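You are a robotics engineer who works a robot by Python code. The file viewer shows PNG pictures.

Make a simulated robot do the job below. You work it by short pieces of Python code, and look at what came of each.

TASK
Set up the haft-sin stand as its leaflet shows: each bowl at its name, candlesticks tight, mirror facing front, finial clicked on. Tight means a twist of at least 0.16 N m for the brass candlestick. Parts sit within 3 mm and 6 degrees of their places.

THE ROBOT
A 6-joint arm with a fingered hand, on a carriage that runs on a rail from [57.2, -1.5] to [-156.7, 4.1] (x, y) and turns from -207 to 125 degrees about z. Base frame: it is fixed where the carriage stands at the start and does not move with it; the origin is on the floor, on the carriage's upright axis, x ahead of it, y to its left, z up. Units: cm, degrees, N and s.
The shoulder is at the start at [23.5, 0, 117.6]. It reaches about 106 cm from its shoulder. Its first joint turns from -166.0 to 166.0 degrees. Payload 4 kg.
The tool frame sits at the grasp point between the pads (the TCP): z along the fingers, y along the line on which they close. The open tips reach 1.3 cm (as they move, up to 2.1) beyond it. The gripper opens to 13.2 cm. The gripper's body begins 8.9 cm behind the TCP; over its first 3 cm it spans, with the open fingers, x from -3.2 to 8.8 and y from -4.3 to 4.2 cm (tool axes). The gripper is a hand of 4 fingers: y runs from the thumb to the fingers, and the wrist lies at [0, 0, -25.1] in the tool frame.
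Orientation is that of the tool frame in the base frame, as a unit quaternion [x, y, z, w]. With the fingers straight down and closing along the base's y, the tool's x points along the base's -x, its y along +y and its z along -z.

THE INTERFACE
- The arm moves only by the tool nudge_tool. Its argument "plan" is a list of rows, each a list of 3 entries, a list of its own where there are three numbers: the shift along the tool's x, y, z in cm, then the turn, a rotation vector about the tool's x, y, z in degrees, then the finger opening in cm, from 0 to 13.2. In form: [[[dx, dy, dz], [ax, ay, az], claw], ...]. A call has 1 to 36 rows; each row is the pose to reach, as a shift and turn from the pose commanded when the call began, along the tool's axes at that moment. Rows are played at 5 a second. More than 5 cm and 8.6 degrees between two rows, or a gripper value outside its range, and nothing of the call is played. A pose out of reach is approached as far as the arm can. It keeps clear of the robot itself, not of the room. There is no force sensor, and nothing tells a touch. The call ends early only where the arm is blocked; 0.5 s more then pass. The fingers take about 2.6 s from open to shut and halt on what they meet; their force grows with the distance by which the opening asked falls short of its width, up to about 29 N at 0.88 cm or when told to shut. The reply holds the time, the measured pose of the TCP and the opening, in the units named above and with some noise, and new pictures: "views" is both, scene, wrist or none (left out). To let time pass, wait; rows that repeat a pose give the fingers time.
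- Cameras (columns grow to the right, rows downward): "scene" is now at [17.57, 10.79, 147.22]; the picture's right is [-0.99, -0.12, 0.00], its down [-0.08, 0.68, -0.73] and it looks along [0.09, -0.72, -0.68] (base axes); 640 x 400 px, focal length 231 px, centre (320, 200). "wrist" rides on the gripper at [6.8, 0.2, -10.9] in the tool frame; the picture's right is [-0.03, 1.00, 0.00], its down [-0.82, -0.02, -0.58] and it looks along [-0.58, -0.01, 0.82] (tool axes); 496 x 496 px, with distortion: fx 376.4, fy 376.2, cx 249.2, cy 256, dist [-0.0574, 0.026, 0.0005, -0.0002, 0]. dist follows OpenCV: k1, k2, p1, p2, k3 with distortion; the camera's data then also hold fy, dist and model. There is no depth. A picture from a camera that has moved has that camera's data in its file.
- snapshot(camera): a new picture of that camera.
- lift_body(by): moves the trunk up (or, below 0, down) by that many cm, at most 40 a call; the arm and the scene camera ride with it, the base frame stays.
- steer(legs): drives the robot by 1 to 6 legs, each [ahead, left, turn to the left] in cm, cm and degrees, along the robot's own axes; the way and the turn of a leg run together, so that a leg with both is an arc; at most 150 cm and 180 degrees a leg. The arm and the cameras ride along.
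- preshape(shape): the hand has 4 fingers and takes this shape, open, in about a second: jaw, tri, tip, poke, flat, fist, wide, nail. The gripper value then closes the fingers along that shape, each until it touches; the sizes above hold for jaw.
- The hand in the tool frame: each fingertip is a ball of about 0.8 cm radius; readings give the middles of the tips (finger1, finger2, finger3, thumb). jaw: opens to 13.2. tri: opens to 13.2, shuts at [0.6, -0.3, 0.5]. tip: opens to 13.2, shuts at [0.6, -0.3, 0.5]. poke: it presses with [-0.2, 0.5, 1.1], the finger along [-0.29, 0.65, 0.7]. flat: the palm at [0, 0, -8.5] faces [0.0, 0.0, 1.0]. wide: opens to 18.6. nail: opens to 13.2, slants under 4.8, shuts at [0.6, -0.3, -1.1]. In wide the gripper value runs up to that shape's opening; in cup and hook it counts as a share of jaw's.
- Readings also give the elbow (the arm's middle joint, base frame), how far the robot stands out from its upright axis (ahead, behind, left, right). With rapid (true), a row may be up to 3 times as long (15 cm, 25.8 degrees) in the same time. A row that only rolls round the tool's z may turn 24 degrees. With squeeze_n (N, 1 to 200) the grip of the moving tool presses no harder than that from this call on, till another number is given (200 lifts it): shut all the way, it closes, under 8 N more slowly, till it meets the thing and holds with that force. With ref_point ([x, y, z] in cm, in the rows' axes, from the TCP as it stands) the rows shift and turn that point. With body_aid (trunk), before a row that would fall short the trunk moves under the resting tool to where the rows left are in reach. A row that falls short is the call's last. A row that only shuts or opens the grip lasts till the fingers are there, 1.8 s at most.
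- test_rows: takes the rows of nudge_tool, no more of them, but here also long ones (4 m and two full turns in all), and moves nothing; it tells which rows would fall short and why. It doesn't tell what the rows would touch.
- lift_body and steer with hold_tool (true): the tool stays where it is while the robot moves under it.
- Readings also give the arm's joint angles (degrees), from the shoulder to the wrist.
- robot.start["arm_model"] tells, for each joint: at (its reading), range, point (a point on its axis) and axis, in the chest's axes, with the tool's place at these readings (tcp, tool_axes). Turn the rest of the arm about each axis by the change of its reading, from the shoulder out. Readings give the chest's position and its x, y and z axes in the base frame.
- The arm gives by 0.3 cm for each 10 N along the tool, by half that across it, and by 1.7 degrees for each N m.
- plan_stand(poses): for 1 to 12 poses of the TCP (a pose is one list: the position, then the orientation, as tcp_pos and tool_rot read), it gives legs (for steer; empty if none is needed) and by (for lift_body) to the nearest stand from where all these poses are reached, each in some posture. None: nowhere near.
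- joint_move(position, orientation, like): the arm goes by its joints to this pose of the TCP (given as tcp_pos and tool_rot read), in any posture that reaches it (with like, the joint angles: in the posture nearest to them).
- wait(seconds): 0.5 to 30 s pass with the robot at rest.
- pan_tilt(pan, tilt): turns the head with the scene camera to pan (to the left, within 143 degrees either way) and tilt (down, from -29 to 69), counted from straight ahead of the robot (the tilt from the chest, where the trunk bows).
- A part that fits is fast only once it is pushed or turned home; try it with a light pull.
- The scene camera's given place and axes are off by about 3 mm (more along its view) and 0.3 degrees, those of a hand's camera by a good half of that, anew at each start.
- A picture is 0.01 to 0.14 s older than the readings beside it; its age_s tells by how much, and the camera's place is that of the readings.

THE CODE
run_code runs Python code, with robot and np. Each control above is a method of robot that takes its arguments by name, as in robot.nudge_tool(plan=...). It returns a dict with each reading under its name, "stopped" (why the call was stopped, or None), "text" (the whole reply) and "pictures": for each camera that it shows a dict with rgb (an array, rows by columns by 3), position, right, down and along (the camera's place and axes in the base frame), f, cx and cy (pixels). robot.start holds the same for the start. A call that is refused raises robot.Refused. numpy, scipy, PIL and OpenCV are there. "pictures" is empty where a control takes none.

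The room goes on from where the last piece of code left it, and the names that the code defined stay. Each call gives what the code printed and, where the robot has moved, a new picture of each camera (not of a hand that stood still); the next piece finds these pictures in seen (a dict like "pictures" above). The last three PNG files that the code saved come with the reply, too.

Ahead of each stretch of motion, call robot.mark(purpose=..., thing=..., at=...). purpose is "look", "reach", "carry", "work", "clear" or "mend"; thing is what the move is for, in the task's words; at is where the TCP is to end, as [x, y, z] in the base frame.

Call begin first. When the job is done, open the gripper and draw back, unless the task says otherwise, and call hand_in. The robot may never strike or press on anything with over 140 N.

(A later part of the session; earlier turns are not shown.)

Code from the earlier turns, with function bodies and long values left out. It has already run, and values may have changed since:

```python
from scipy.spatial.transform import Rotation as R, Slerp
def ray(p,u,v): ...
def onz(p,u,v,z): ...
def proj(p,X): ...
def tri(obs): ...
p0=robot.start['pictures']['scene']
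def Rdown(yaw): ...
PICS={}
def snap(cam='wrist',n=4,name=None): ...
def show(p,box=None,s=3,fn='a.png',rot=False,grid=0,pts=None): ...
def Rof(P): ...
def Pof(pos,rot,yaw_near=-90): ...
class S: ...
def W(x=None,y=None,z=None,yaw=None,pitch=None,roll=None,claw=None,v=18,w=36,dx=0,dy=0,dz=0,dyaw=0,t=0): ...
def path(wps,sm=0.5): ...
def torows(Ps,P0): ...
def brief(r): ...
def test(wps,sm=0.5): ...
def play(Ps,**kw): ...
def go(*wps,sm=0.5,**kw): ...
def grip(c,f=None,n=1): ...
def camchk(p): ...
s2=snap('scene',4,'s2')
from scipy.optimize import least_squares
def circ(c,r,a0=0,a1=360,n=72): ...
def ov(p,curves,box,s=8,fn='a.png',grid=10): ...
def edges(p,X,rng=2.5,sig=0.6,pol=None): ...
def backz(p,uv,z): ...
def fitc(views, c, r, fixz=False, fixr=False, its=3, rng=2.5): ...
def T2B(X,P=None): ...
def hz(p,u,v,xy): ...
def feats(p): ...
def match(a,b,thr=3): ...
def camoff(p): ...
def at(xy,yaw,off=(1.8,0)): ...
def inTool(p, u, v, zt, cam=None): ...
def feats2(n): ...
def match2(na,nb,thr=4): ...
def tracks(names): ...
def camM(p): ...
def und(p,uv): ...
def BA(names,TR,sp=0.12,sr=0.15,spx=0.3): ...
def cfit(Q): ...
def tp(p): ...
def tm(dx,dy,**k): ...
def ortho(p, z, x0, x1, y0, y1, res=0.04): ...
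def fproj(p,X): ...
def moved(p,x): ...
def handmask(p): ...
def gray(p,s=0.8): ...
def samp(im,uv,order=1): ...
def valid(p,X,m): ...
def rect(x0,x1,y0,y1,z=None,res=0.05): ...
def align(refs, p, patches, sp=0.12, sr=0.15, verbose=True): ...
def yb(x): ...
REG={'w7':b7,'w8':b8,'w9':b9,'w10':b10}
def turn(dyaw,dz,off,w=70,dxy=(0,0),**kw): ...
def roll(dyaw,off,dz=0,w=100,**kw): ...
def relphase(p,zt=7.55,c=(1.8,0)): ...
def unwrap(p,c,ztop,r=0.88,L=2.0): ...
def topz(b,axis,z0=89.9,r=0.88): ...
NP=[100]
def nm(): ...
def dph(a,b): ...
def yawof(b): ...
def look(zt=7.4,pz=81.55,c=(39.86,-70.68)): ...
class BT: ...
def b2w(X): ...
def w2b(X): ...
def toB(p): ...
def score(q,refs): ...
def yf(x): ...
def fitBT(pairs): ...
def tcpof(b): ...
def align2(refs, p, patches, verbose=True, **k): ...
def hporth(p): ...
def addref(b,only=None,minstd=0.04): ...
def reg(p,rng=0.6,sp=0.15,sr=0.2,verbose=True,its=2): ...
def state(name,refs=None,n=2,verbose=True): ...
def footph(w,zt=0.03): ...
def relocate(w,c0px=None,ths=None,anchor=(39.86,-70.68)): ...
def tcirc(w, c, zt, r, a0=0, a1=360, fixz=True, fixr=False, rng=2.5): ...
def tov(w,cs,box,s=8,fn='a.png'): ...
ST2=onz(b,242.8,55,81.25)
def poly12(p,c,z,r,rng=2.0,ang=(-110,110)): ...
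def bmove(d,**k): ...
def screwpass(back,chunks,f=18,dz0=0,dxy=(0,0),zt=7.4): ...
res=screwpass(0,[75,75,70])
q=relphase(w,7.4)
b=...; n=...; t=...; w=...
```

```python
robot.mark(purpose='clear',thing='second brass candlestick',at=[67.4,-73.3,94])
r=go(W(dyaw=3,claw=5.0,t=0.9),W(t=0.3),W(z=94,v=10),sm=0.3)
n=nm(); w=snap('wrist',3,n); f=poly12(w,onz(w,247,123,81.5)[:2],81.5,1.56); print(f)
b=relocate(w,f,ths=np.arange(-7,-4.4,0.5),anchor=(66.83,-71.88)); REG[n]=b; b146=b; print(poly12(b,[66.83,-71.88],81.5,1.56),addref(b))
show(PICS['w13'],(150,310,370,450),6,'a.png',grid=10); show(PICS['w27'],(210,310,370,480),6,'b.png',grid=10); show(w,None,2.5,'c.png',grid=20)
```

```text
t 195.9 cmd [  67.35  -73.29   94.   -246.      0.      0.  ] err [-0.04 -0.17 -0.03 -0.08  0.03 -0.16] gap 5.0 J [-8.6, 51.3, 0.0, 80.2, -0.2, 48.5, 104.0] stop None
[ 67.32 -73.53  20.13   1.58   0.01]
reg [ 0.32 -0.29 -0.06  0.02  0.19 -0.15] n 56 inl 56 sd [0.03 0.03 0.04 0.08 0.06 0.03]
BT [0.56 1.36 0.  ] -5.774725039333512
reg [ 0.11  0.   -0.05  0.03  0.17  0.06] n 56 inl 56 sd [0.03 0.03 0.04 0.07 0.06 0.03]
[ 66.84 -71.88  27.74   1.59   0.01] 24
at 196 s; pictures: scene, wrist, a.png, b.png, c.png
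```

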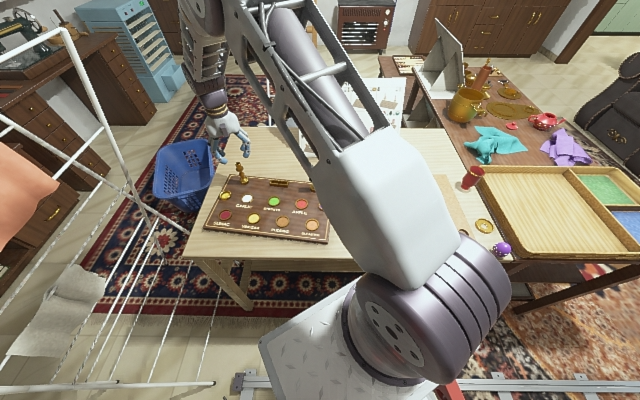

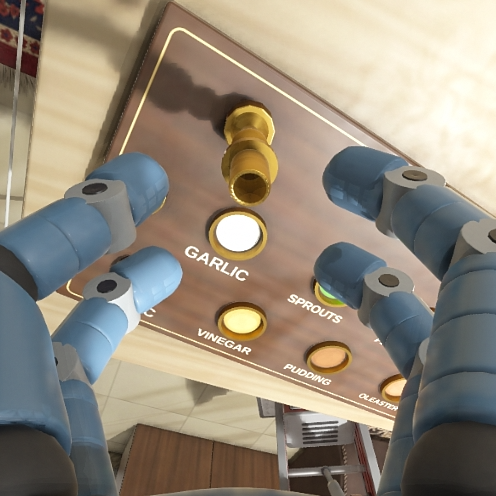

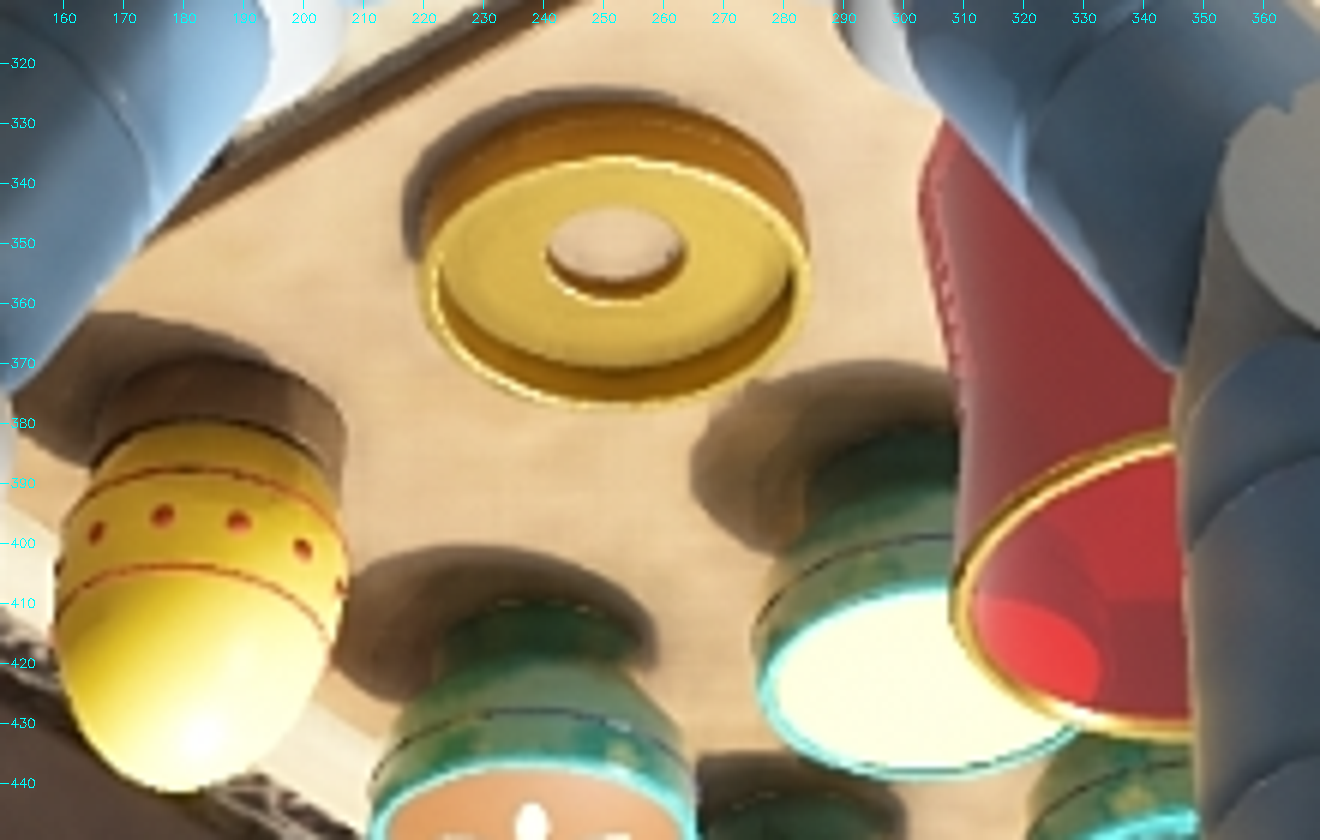

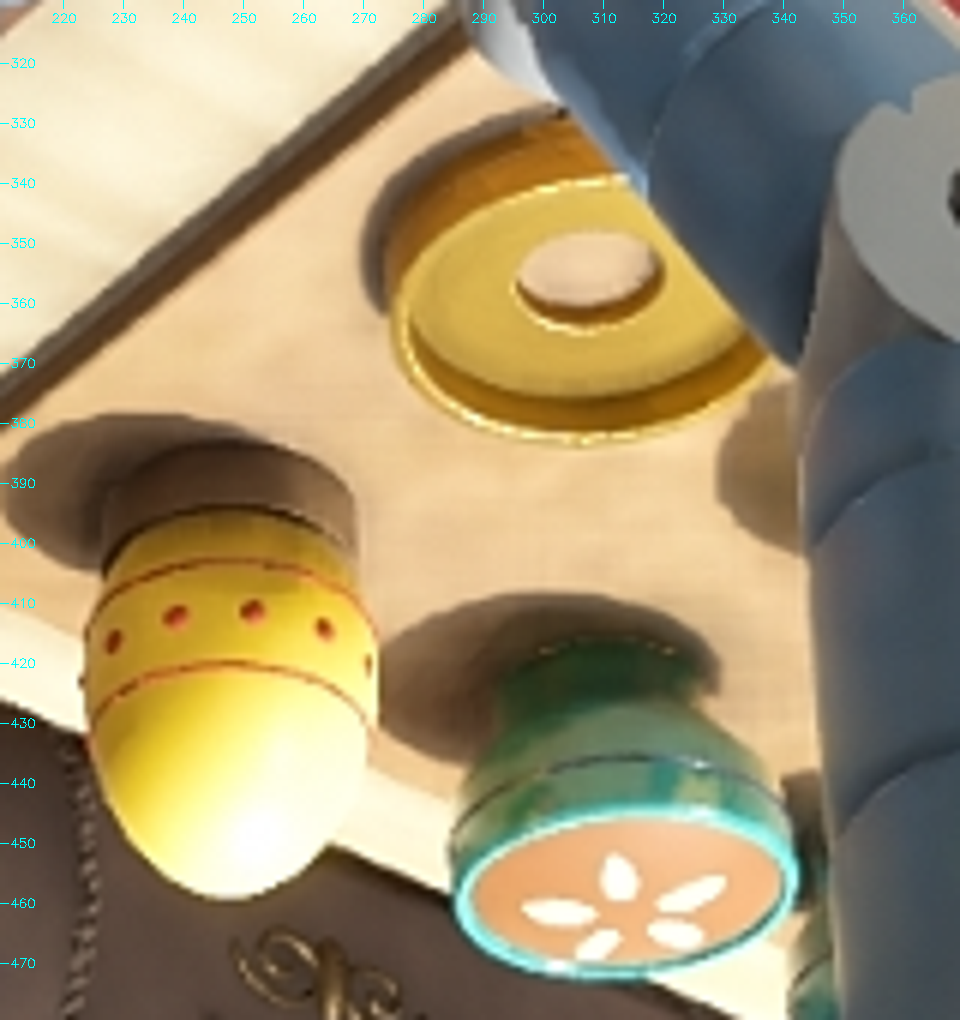

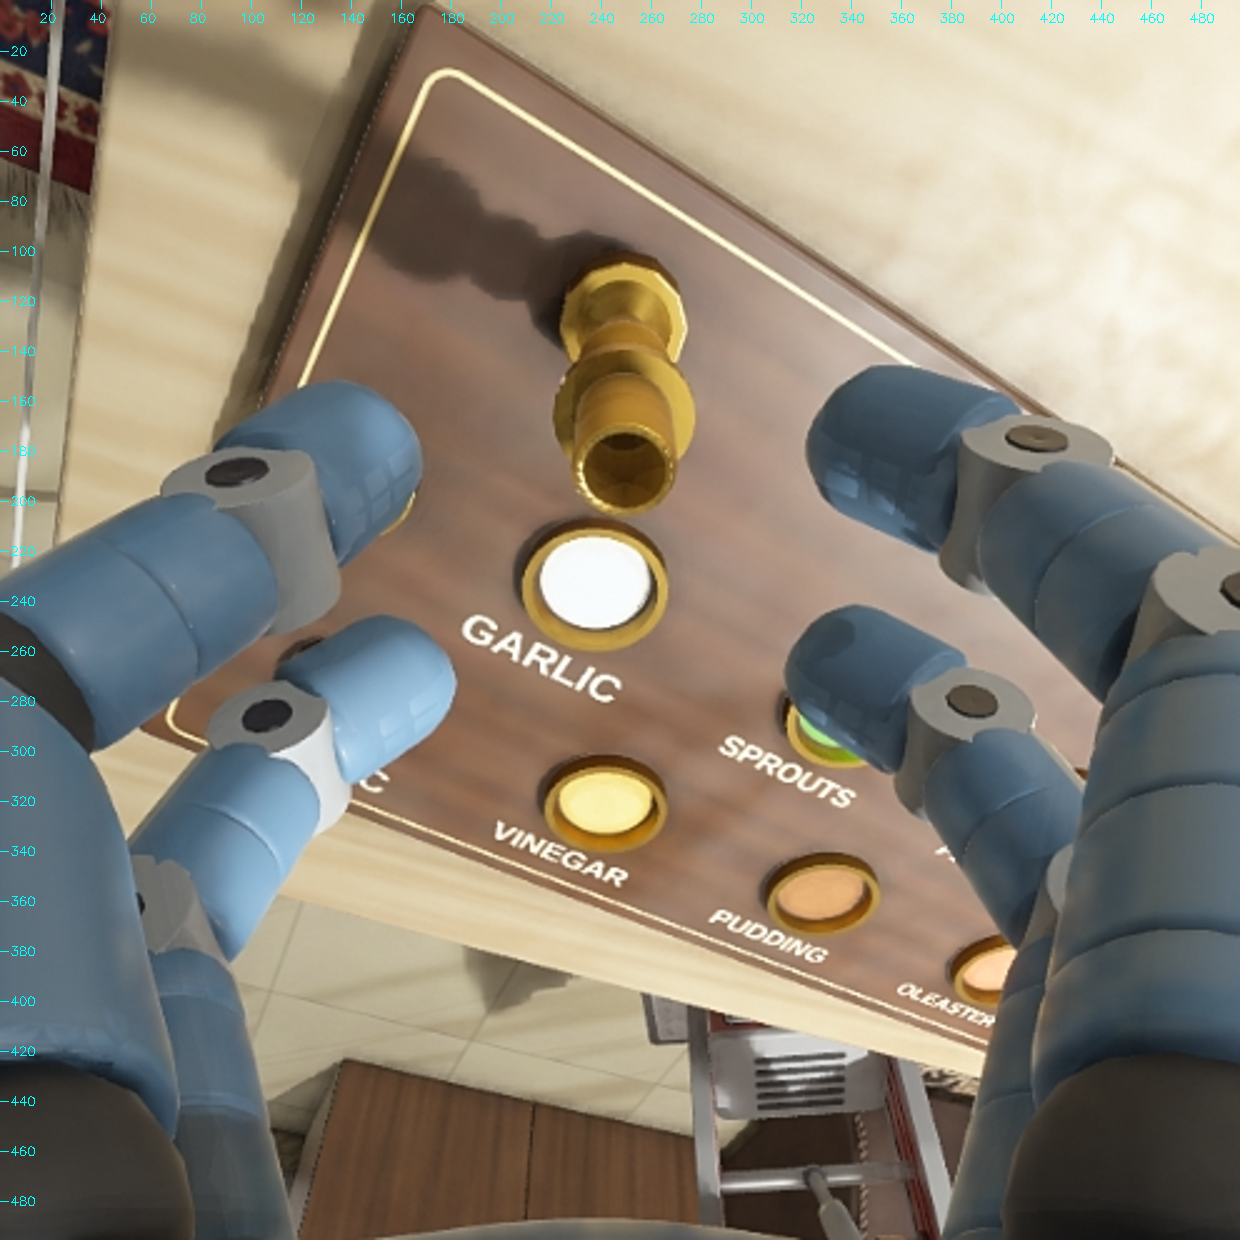

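```python
p=PICS['w13']; ZM=78.9
a=onz(p,252,326.3,ZM); print('near bottom',a)
for z in (79.6,79.8,79.9,80.0):
    A_,B_=onz(p,252,335.3,z),onz(p,252,377.7,z); print(z,A_,(A_+B_)/2,np.linalg.norm(A_-B_)/2,np.linalg.norm(onz(p,219,356,z)-onz(p,285,356,z))/2)
print('hole',np.linalg.norm(onz(p,240.5,351.5,79.25)-onz(p,263.7,351.5,79.25)),onz(p,252,351.5,79.25))
def fing(w,near,far):
    q=tp(w); o,d1=ray(q,*near); o,d2=ray(q,*far)
    f=lambda x:np.r_[fproj(q,[x[0],x[1],x[2]])[0]-near,fproj(q,[x[0]-3.6,x[1],x[2]])[0]-far]
    s=least_squares(f,[2.7,0,1]); return s.x*[1,-1,-1],np.round(s.fun,1)
print('gap4.3',fing(w,(403.5,174.5),(378,279)),fing(w,(104,187),(114,284)))
print('gap0',fing(w,(353,174),(313,278)))
for g,uv in [(4.3,(490,235)),(0.8,(452,229))]: 
    o,d=ray(tp(w),*uv); print(g,'mid knuckle',(o+d*(2.8-o[0])/d[0])*[1,-1,-1])
for g,uv in [(13.2,(486,188)),(5.0,(414,175))]:
    o,d=ray(tp(w),*uv); print(g,'distal knuckle',(o+d*(2.7-o[0])/d[0])*[1,-1,-1])
show(PICS['s2'],(350,70,430,150),12,'a.png',grid=10); show(PICS['w20'],(130,290,370,496),6,'b.png',grid=10)
```

```text
near bottom [ 26.1  -59.97  78.9 ]
79.6 [ 25.84 -59.77  79.6 ] [ 23.63 -58.04  79.6 ] 2.8065365918404983 2.843539091232946
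79.8 [ 26.02 -59.9   79.8 ] [ 23.83 -58.19  79.8 ] 2.7801717577226923 2.8168266526116863
79.9 [ 26.1  -59.97  79.9 ] [ 23.92 -58.26  79.9 ] 2.7669893406637858 2.8034704333010536
80.0 [ 26.19 -60.03  80.  ] [ 24.02 -58.34  80.  ] 2.7538069236048877 2.790114213990426
hole 2.0089820174715443 [ 23.94 -58.28  79.25]
gap4.3 (array([ 2.77,  4.24, -1.48]), array([-1.2, -0.3,  1.4,  0.3])) (array([ 2.11, -4.49, -0.51]), array([-7.3,  2. ,  8.6, -2.4]))
gap0 (array([ 2.9 ,  2.54, -1.62]), array([-12.4,  -1.4,  14.9,   1.8]))
4.3 mid knuckle [ 2.8   4.95 -4.62]
0.8 mid knuckle [ 2.8   4.29 -4.37]
13.2 distal knuckle [ 2.7   6.13 -2.27]
5.0 distal knuckle [ 2.7   4.6  -1.39]
at 196 s; pictures: a.png, b.png
```

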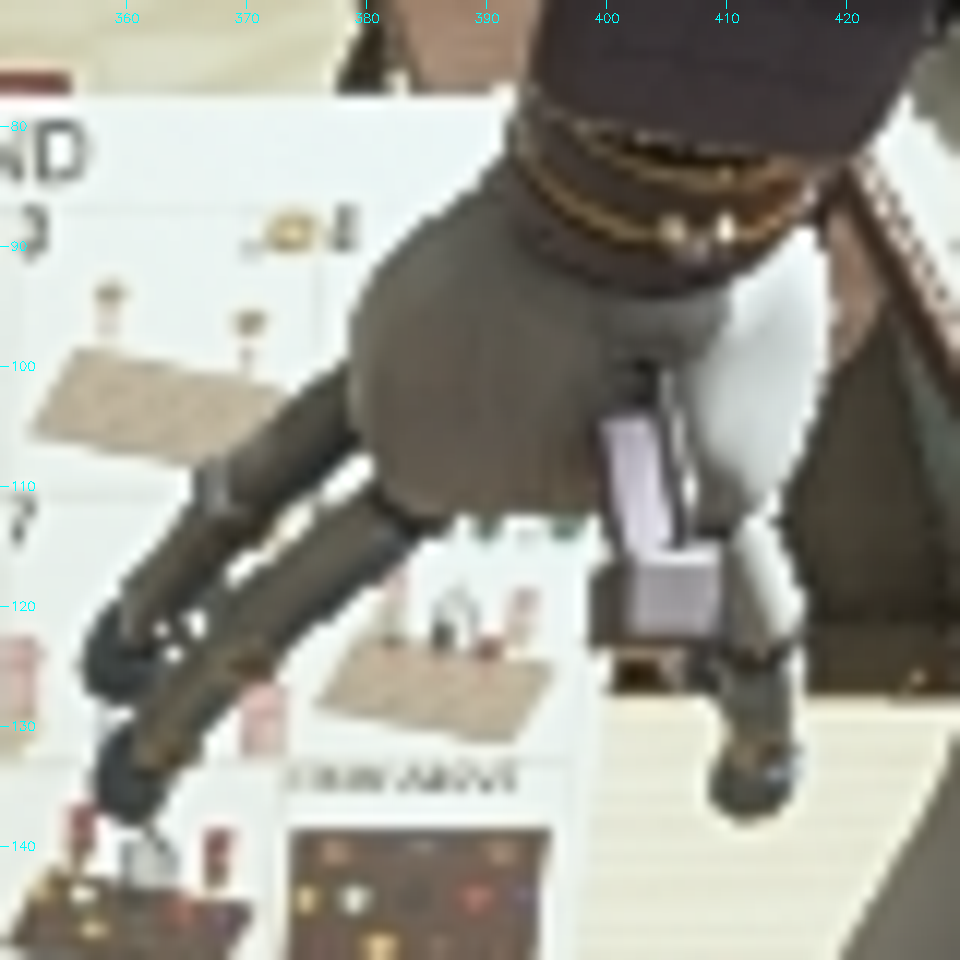

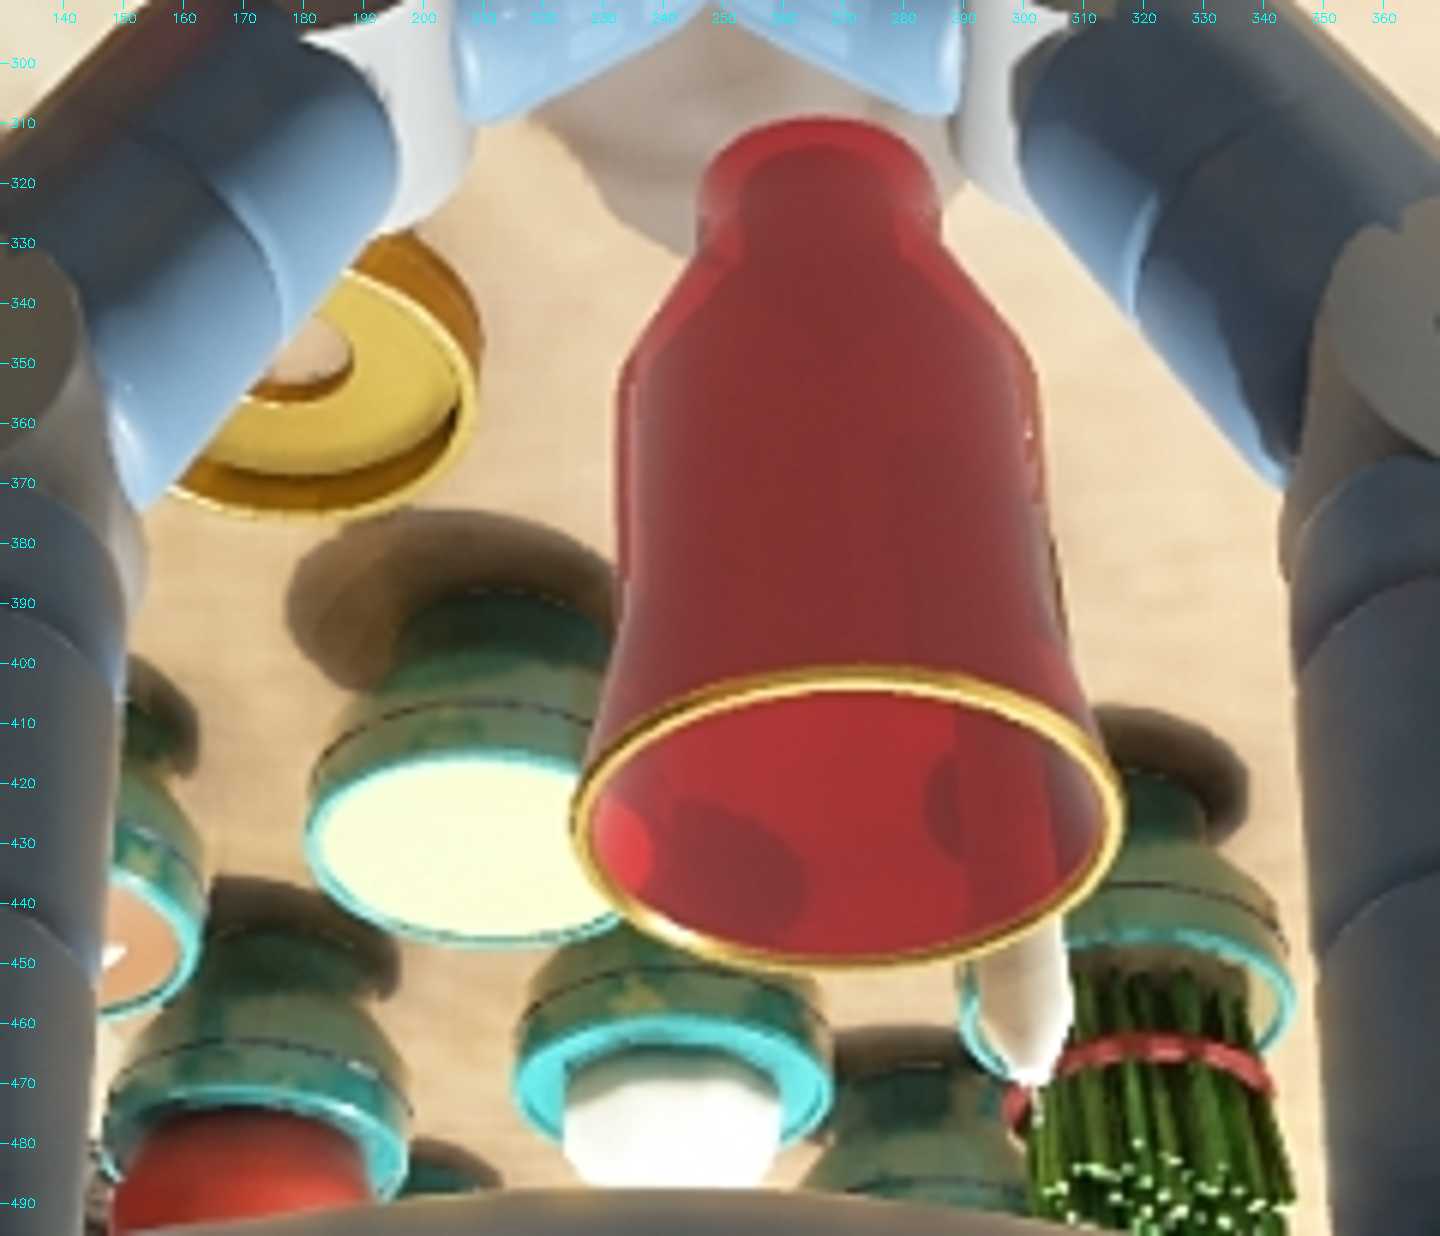

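```python
P=PICS
print('shade top',tri([(P['w20'],270.7,426),(P['w4'],425,20)]))
sh=fitc([(P['w20'],0,360),(P['w4'],0,360),(P['w3'],0,360),(P['w5'],0,360)],[23.9,-65.5,88.0],2.75,rng=5,its=4)
ov(P['w20'],[circ(sh[:3],sh[3])],(130,290,370,496),4,'a.png'); ov(P['w4'],[circ(sh[:3],sh[3])],(300,0,496,130),5,'b.png')
print('shade bottom',onz(P['w20'],266,309,ZM))
print('pudding',tri([(P['w27'],313.5,458),(s2,390.3,229.3),(p0,341.7,215)]))
print('vinegar',tri([(P['w20'],210,430.5),(P['w13'],305,423),(s2,386.7,209.5),(p0,343,201)]))
for z in (81.8,82.1,82.4): print(z,onz(P['w27'],313.5,458,z),np.linalg.norm(onz(P['w27'],285,461,z)-onz(P['w27'],342.7,454,z))/2,onz(P['w27'],312,415.5,ZM))
print('egg',onz(P['w27'],248,383,ZM),onz(P['w13'],187,368.5,ZM))
```

```text
shade top (array([ 24.02, -66.15,  87.57]), [array([ 5.2, -2.6]), array([12. , -3.9])])
circle [ 23.93 -65.7   87.83   2.65] mad 0.024 n [70, 8, 8, 3]
shade bottom [ 25.32 -66.24  78.9 ]
pudding (array([ 16.71, -50.52,  82.46]), [array([-3.5, -2.5]), array([ 0.7, -0.2]), array([ 0.2, -0.4])])
vinegar (array([ 16.62, -58.15,  82.5 ]), [array([2.8, 0.2]), array([-3.4, -0.1]), array([-0., -0.]), array([ 0.1, -0.1])])
81.8 [ 15.1  -49.48  81.8 ] 2.8068081150921804 [ 16.77 -51.52  78.9 ]
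82.1 [ 15.56 -49.89  82.1 ] 2.760234971589541 [ 16.77 -51.52  78.9 ]
82.4 [ 16.02 -50.3   82.4 ] 2.7136618280869045 [ 16.77 -51.52  78.9 ]
egg [ 24.97 -51.7   78.9 ] [ 25.44 -51.87  78.9 ]
at 196 s; pictures: a.png, b.png
```

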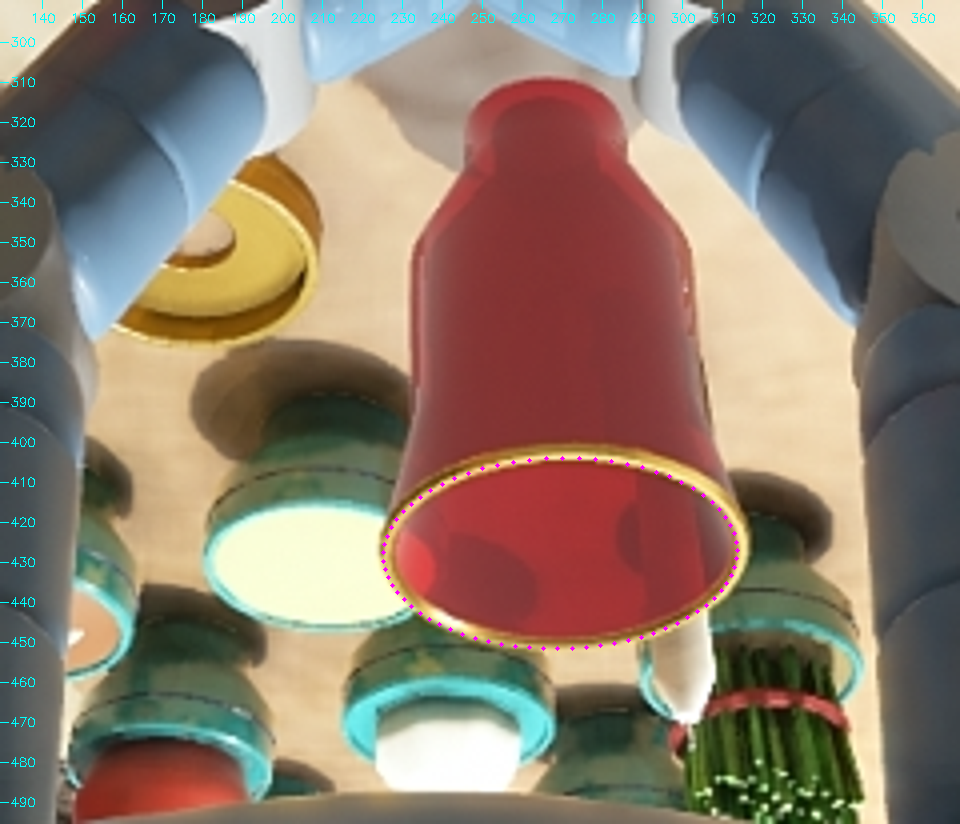

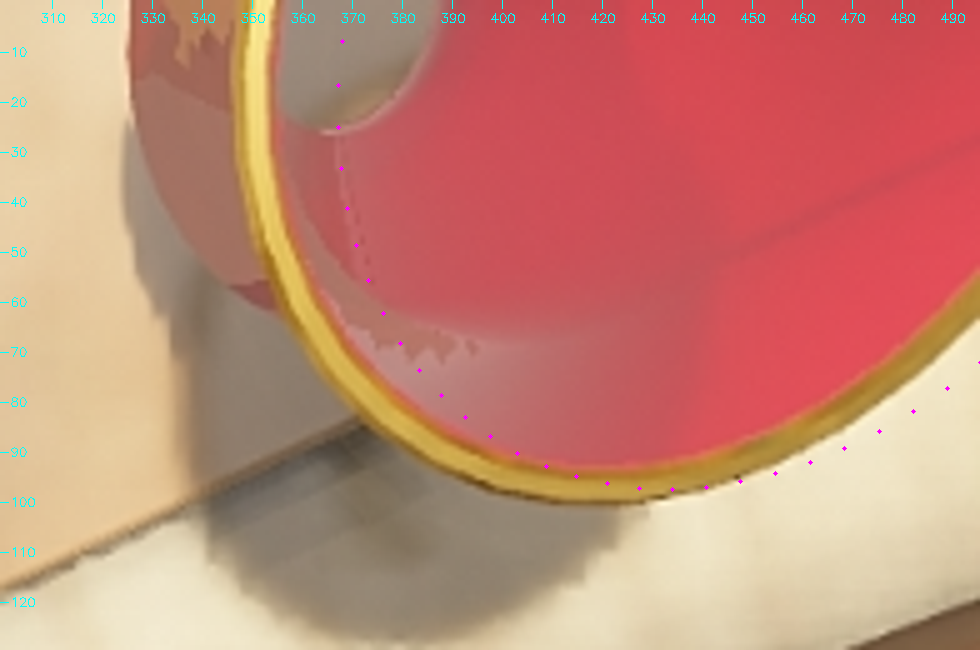

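```python
def handpts(g):
    G=[0,0.8,4.3,8,13.2]
    ty=g/2+0.8; dy=np.interp(g,G,[2.2,2.55,4.24,5.7,7.3]); dz=np.interp(g,G,[-1.25,-1.3,-1.48,-1.7,-1.9]); my=np.interp(g,G,[4.15,4.29,4.95,5.5,6.0]); mz=np.interp(g,G,[-4.3,-4.37,-4.62,-4.9,-5.2])
    ch=np.array([[ty,0.5],[dy,dz],[my,mz],[3.3,-9.5]]); pts=[]
    for a,b_ in zip(ch[:-1],ch[1:]): pts+=list(a+(b_-a)*np.linspace(0,1,7)[:,None])
    out=[[sx*1.8,sy*y,z,0.95] for y,z in pts for sx in(1,-1) for sy in(1,-1)]
    out+=[[x,y,z,1.0] for x in np.linspace(-2.5,2.5,4) for y in np.linspace(-3.3,3.3,5) for z in (-9.6,-11.5,-13)]
    out+=[[x,y,z,1.0] for x in (4,5.5,7,7.8) for y in (-1.2,0,1.2) for z in (-9.9,-11.5)]
    return np.array(out)
BOWL=[(0,1.5),(0.9,1.5),(1.8,2.3),(2.6,2.72),(3.5,2.72)]
SHADE=[(0,1.45),(1.5,1.45),(3.2,2.5),(7,2.5),(8.8,2.78)]
CSTICK=[(0,1.57),(1.6,1.57),(2.2,0.6),(4,1.05),(6,0.6),(6.3,1.4),(6.9,1.4),(7,0.9),(9.65,0.9)]
EGG=[(0,1.8),(1,1.8),(2.5,2.1),(4,1.8),(5.6,0.6)]
OBJ=dict(shade1=((23.9,-65.95,ZM),SHADE),eggY=((23.95,-50.3,ZM),EGG),pudding=((16.0,-50.3,ZM),BOWL),vinegar=((15.95,-58.2,ZM),BOWL),
 apple=((7.9,-50.3,ZM),BOWL+[(3.6,2.2),(5.5,2.0),(6.2,1.0)]),garlic=((7.85,-58.3,ZM),BOWL+[(3.6,1.8),(5,1.6),(5.8,0.3)]),sprouts=((7.8,-66,ZM),BOWL+[(3.6,2.1),(8,2.3)]),
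 cand1=((15.9,-66,ZM),[(0,1.1),(1.8,1.1),(1.9,0.65),(7.5,0.65)]),cand2=((-0.2,-66,ZM),[(0,1.1),(1.8,1.1),(1.9,0.65),(7.5,0.65)]),oleaster=((-1.3,-60.1,ZM),BOWL+[(4,2)]),sumac=((-1.5,-48.1,ZM),BOWL),
 finial=((-2.1,-73.8,ZM),[(0,1),(3,1)]),shade2=((-17.6,-70.1,78.6),SHADE),eggP=((-16.6,-43,78.6),EGG),dish1=((23.92,-58.26,ZM),[(0,2.8),(1,2.8)]),dish2=((-17,-52.7,78.6),[(0,2.8),(1,2.8)]))
for i,x in enumerate(np.linspace(-3.6,3.6,7)): OBJ['mirror%d'%i]=((7.85+x,-73.3,ZM),[(0,0.8),(13.2-0.25*x*x,0.8)])
def clear(Pz,g,skip=(),up=(0,1,2,3,4.5,6,8)):
    H=handpts(g); X0=Rof(Pz).apply(H[:,:3])+Pz[:3]; X=np.vstack([X0+[0,0,u] for u in up]); rr=np.tile(H[:,3],len(up)); res={}
    for k,(c,prof) in OBJ.items():
        if any(k.startswith(s) for s in skip) or np.hypot(c[0]-Pz[0],c[1]-Pz[1])>18: continue
        pr=np.array(prof,float); zz=np.linspace(0,pr[-1,0],25); r_=np.interp(zz,pr[:,0],pr[:,1])
        d=np.hypot(X[:,0]-c[0],X[:,1]-c[1]); D=np.hypot(np.maximum(d[:,None]-r_,0),X[:,2:3]-c[2]-zz).min(1)-rr; res[k]=D.min()
    k=min(res,key=res.get) if res else None
    return (round(float(res[k]),2),k) if k else (9,None)
def scan(xy,z,g,skip,off=(0,0),yaws=range(-180,1,15),pitch=0):
    for yaw in yaws: print(yaw,clear(np.array([*at(xy,yaw,off),z,yaw,pitch,0]),g,skip),end='; ')
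    print()
scan((23.92,-58.26),80.3,5.4,['dish1'],yaws=range(-270,1,10))
scan((-17,-52.7),80.0,5.6,['dish2'],yaws=range(-270,1,15))
```

```text
-270 (-0.01, 'vinegar'); -260 (-0.56, 'vinegar'); -250 (-0.77, 'vinegar'); -240 (-0.58, 'vinegar'); -230 (-0.05, 'vinegar'); -220 (-0.43, 'shade1'); -210 (-0.93, 'shade1'); -200 (-0.93, 'shade1'); -190 (-0.93, 'shade1'); -180 (-0.49, 'shade1'); -170 (-0.93, 'shade1'); -160 (-0.93, 'shade1'); -150 (-0.93, 'shade1'); -140 (-0.41, 'shade1'); -130 (-0.11, 'vinegar'); -120 (-0.62, 'vinegar'); -110 (-0.77, 'vinegar'); -100 (-0.52, 'vinegar'); -90 (-0.01, 'vinegar'); -80 (-0.56, 'vinegar'); -70 (-0.77, 'vinegar'); -60 (-0.58, 'vinegar'); -50 (-0.05, 'vinegar'); -40 (-0.43, 'shade1'); -30 (-0.93, 'shade1'); -20 (-0.93, 'shade1'); -10 (-0.93, 'shade1'); 0 (-0.49, 'shade1'); 
-270 (5.5, 'eggP'); -255 (4.47, 'eggP'); -240 (3.4, 'eggP'); -225 (2.33, 'eggP'); -210 (1.69, 'eggP'); -195 (1.72, 'eggP'); -180 (2.13, 'eggP'); -165 (1.64, 'eggP'); -150 (1.83, 'eggP'); -135 (2.63, 'eggP'); -120 (3.76, 'eggP'); -105 (4.79, 'eggP'); -90 (4.86, 'eggP'); -75 (4.47, 'eggP'); -60 (3.4, 'eggP'); -45 (2.33, 'eggP'); -30 (1.69, 'eggP'); -15 (1.72, 'eggP'); 0 (2.13, 'eggP');
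at 196 s; pictures: none, as the robot has not moved
```

```python
wp=[W(36,-60,94,-125,claw=5.3,v=14,w=40),W(24.1,-58.25,90,-90,v=12,w=40),W(z=86,v=8)]
test(wp,0.6)
robot.mark(purpose='reach',thing='first brass drip dish',at=[24.1,-58.3,80.2])
r=go(*wp,sm=0.6)
n=nm(); w=snap('wrist',3,n); show(w,None,2.5,'a.png',grid=20); print(n)
```

```text
26 every row is in reach
fingertips at the last pose, as now bent (base frame): [[27.3, -56.5, 85.4], [27.3, -60.1, 85.4], [20.7, -60.1, 85.4], [20.7, -56.4, 85.4]]
t 201.4 cmd [ 24.1  -58.25  86.   -90.     0.     0.  ] err [-0.29  0.01 -0.12 -0.32  0.    0.  ] gap 5.24 J [33.5, 38.9, 0.0, 135.4, -0.9, 5.7, -93.2] stop None
w147
at 201 s; pictures: scene, wrist, a.png
```

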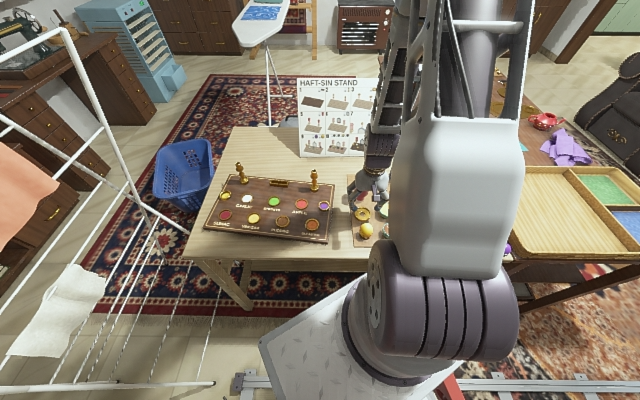

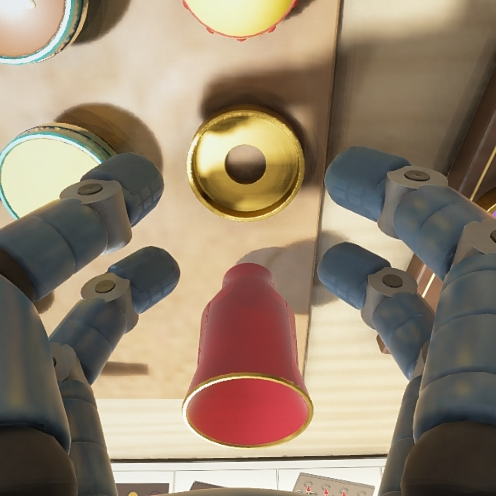

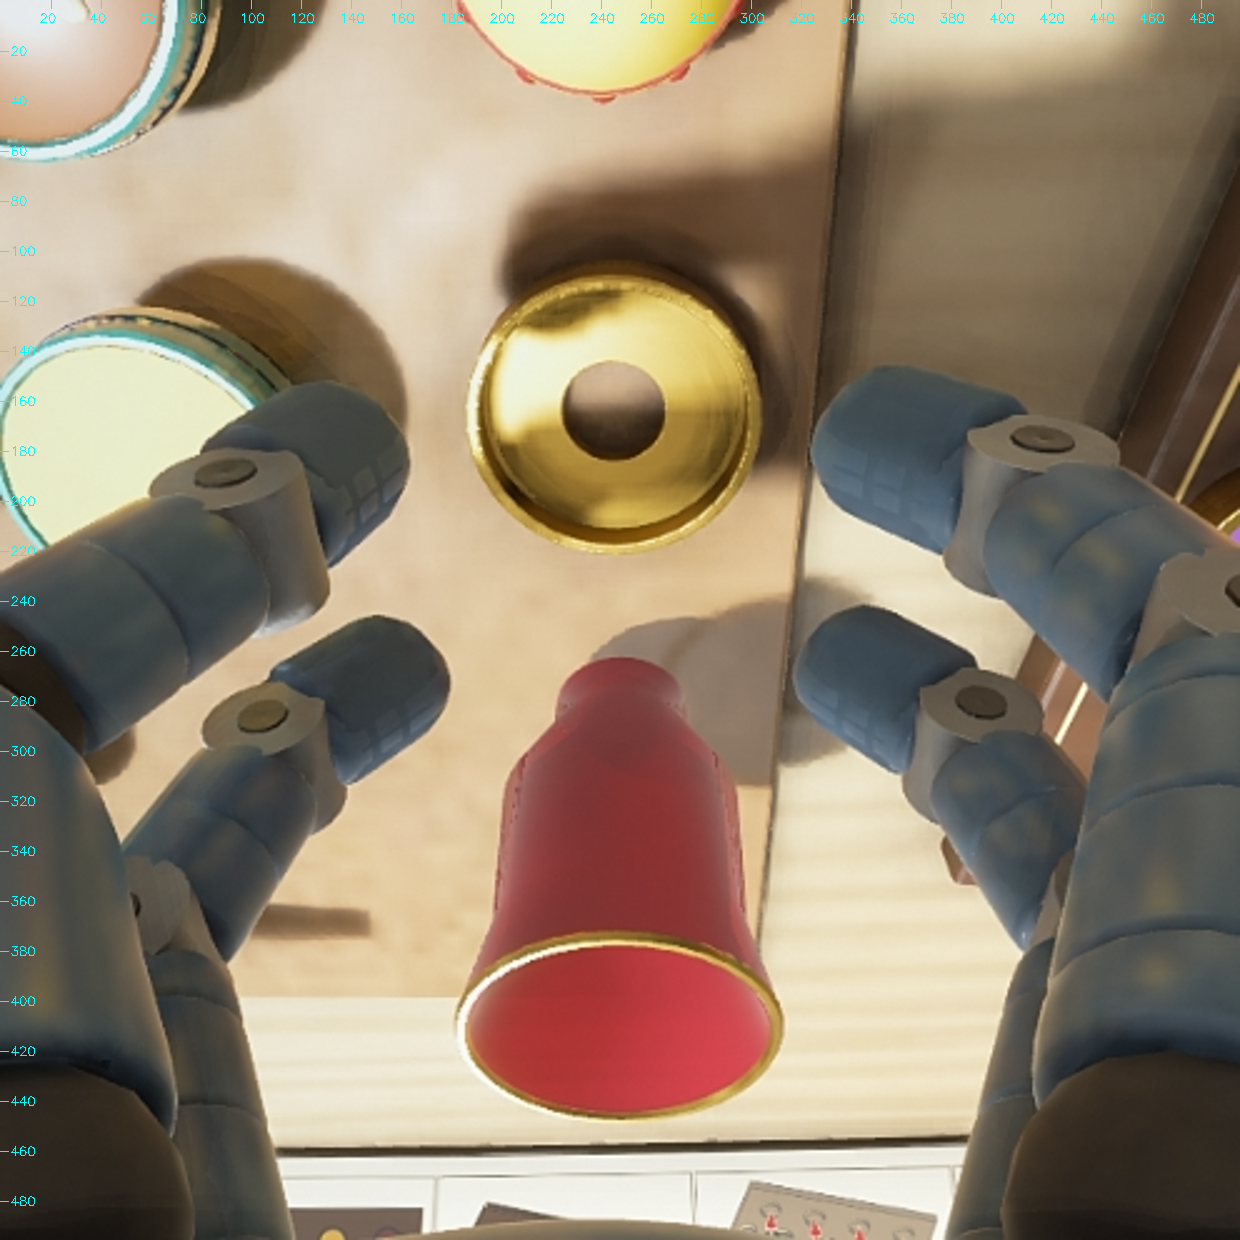

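```python
zt=S.last['tcp_pos'][2]
d1=tcirc(w,inTool(w,245,165.5,zt-79.92),zt-79.92,2.8,60,300,rng=3); print('dish',d1)
h1=tcirc(w,inTool(w,244.5,164,zt-79.25),zt-79.25,1.0,rng=3); print('hole',h1)
vb=cfit([inTool(w,u,v,zt-82.4) for u,v in [(0,157),(15,140),(40,131),(70,137),(103,158),(0,195),(17,219)]]); print('vinegar',vb)
for z in (87.5,87.8): print('shade',z,cfit([inTool(w,u,v,zt-z) for u,v in [(181,410),(312.5,410),(247,372),(247,447.5)]]), inTool(w,247,262.3,zt-ZM))
test([W(z=80.2)])
```

```text
circle [ 0.11  0.12 -5.96  2.71] mad 0.029 n [53]
dish [ 0.11 -0.12  5.96  2.71]
circle [-0.06  0.14 -6.63  1.02] mad 0.005 n [72]
hole [-0.06 -0.14  6.63  1.02]
vinegar (array([ 0.1 , -7.89,  2.66]), array([-0.01, -0.02,  0.03, -0.01,  0.  ,  0.03, -0.01]))
shade 87.5 (array([-8.08, -0.25,  2.86]), array([-0.02, -0.02,  0.02,  0.02])) [-6.24 -0.23  6.98]
shade 87.8 (array([-7.6 , -0.23,  2.76]), array([-0.02, -0.02,  0.02,  0.02])) [-6.24 -0.23  6.98]
5 every row is in reach
fingertips at the last pose, as now bent (base frame): [[27.4, -56.5, 79.6], [27.4, -60.1, 79.6], [20.6, -60.1, 79.6], [20.6, -56.4, 79.6]]
at 201 s; pictures: scene, wrist
```

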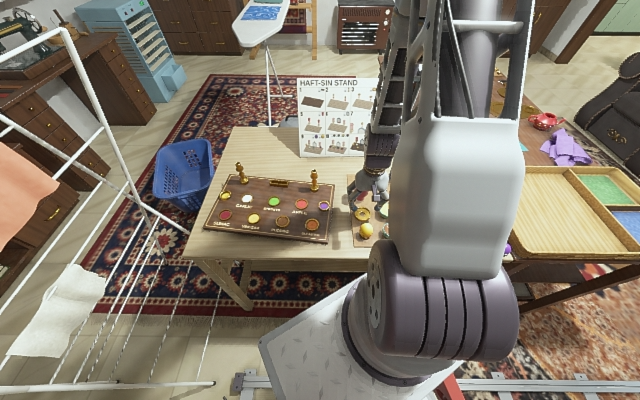

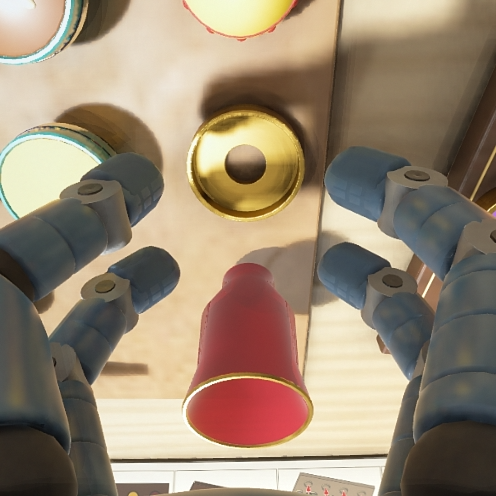

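```python
r=go(tm(0.0,-0.07,dz=-1,claw=4.9,v=6),W(z=81.5,v=5),sm=0.4)
n=nm(); w=snap('wrist',3,n); zt=r['tcp_pos'][2]
h1=tcirc(w,inTool(w,246,215,zt-79.25),zt-79.25,1.02,rng=6); print('hole',h1)
show(w,None,2.5,'a.png',grid=20); print(r['fingertips'])
```

```text
t 203.1 cmd [ 24.03 -58.25  81.5  -90.     0.     0.  ] err [ 0.   -0.16 -0.17 -0.32 -0.08 -0.08] gap 4.84 J [33.4, 46.0, 0.0, 133.6, -3.2, 0.3, -90.8] stop None
circle [ 0.02  0.26 -2.08  1.02] mad 0.006 n [70]
hole [ 0.02 -0.26  2.08  1.02]
[[1.79, 3.19, 0.54], [-1.83, 3.2, 0.5], [-1.83, -3.16, 0.51], [1.83, -3.19, 0.53]]
at 203 s; pictures: scene, wrist, a.png
```

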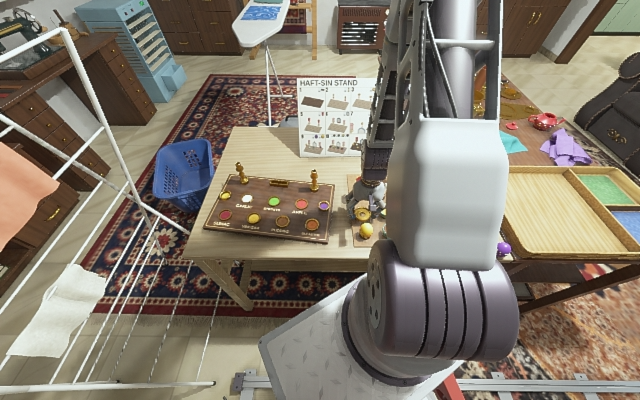

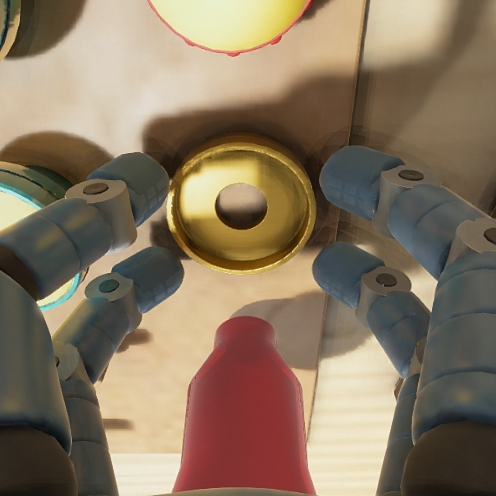

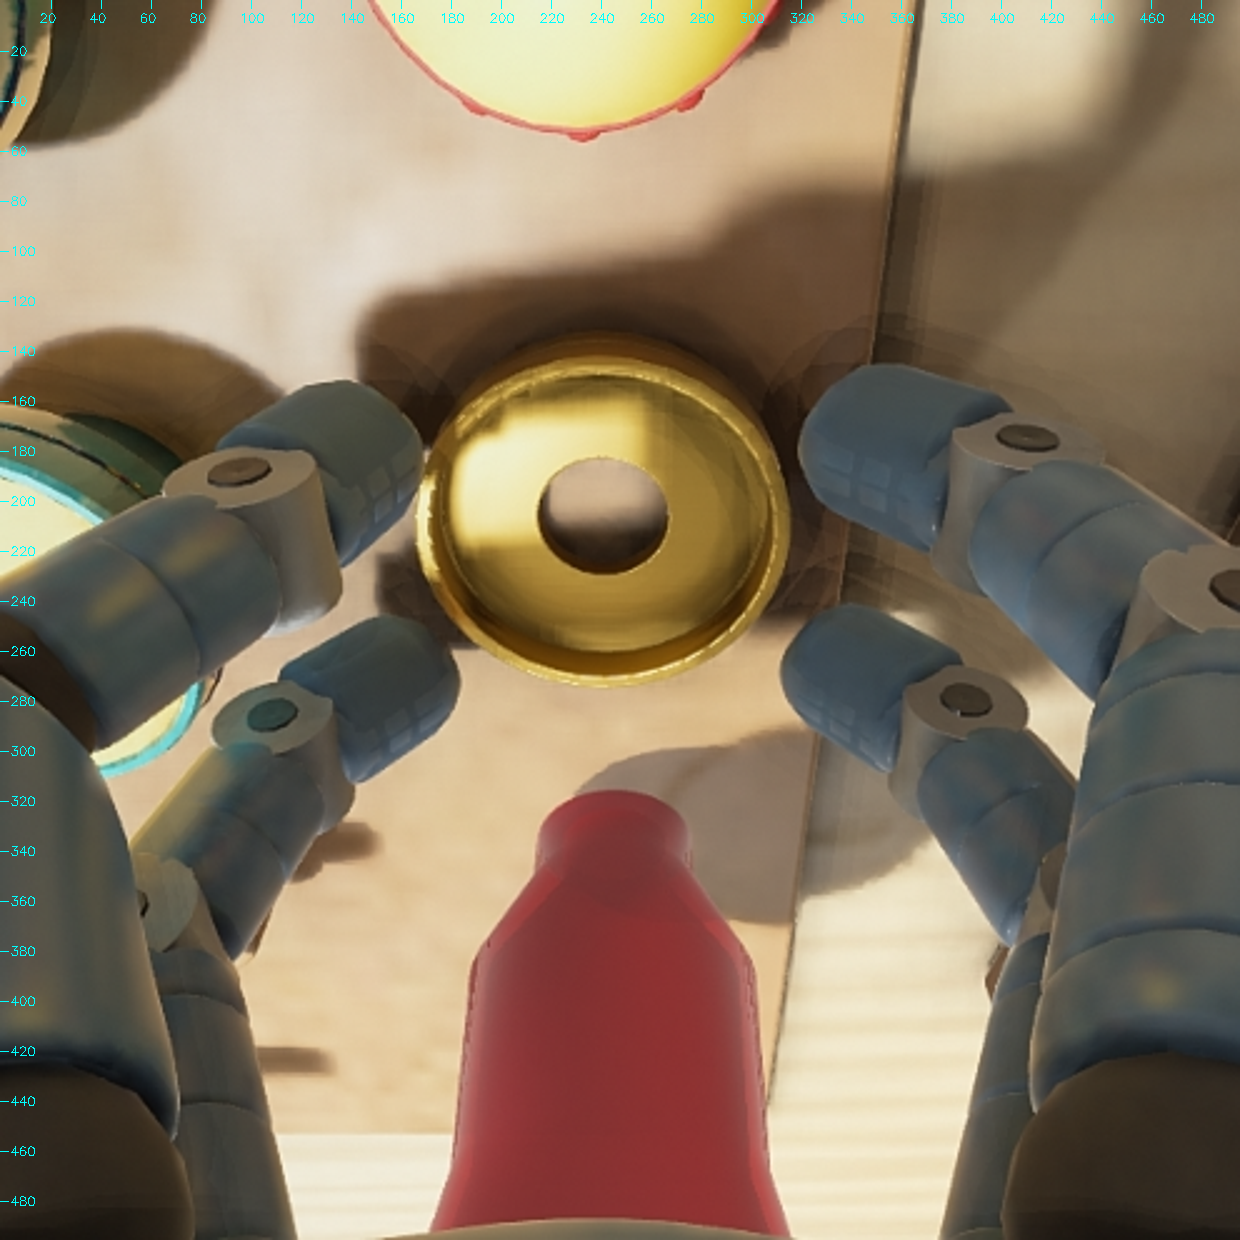

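```python
r=go(tm(0.02,-0.17,dz=-0.3,v=2),W(z=80.3,v=2.5),sm=0.3)
n=nm(); wa=snap('wrist',2,n)
r=grip(0,6,n=5)
n=nm(); w=snap('wrist',3,n); zt=r['tcp_pos'][2]
print(tcirc(wa,inTool(w,246,219,zt-79.25),zt-79.25,1.02,rng=6),tcirc(w,inTool(w,246,219,zt-79.25),zt-79.25,1.02,rng=6))
show(wa,None,2,'a.png',grid=20);show(w,None,2,'b.png',grid=20)
```

```text
t 204.5 cmd [ 23.86 -58.23  80.3  -90.     0.     0.  ] err [-0.13  0.   -0.05  0.16  0.08 -0.08] gap 4.89 J [33.9, 47.8, 0.0, 133.2, -2.7, -1.0, -92.2] stop None
t 206.0 cmd [ 23.86 -58.23  80.3  -90.     0.     0.  ] err [-0.11 -0.03 -0.08  0.16  0.08  0.08] gap 4.02 J [33.9, 47.9, 0.0, 133.2, -2.5, -1.1, -92.5] stop None
tips [[1.76, 2.73, 0.49], [-1.78, 2.86, 0.55], [-1.8, -2.82, 0.55], [1.9, -2.65, 0.49]]
circle [-0.14 -0.05 -0.97  1.02] mad 0.008 n [72]
circle [-0.15  0.04 -0.97  1.02] mad 0.008 n [72]
[-0.14  0.05  0.97  1.02] [-0.15 -0.04  0.97  1.02]
at 206 s; pictures: scene, wrist, a.png, b.png
```

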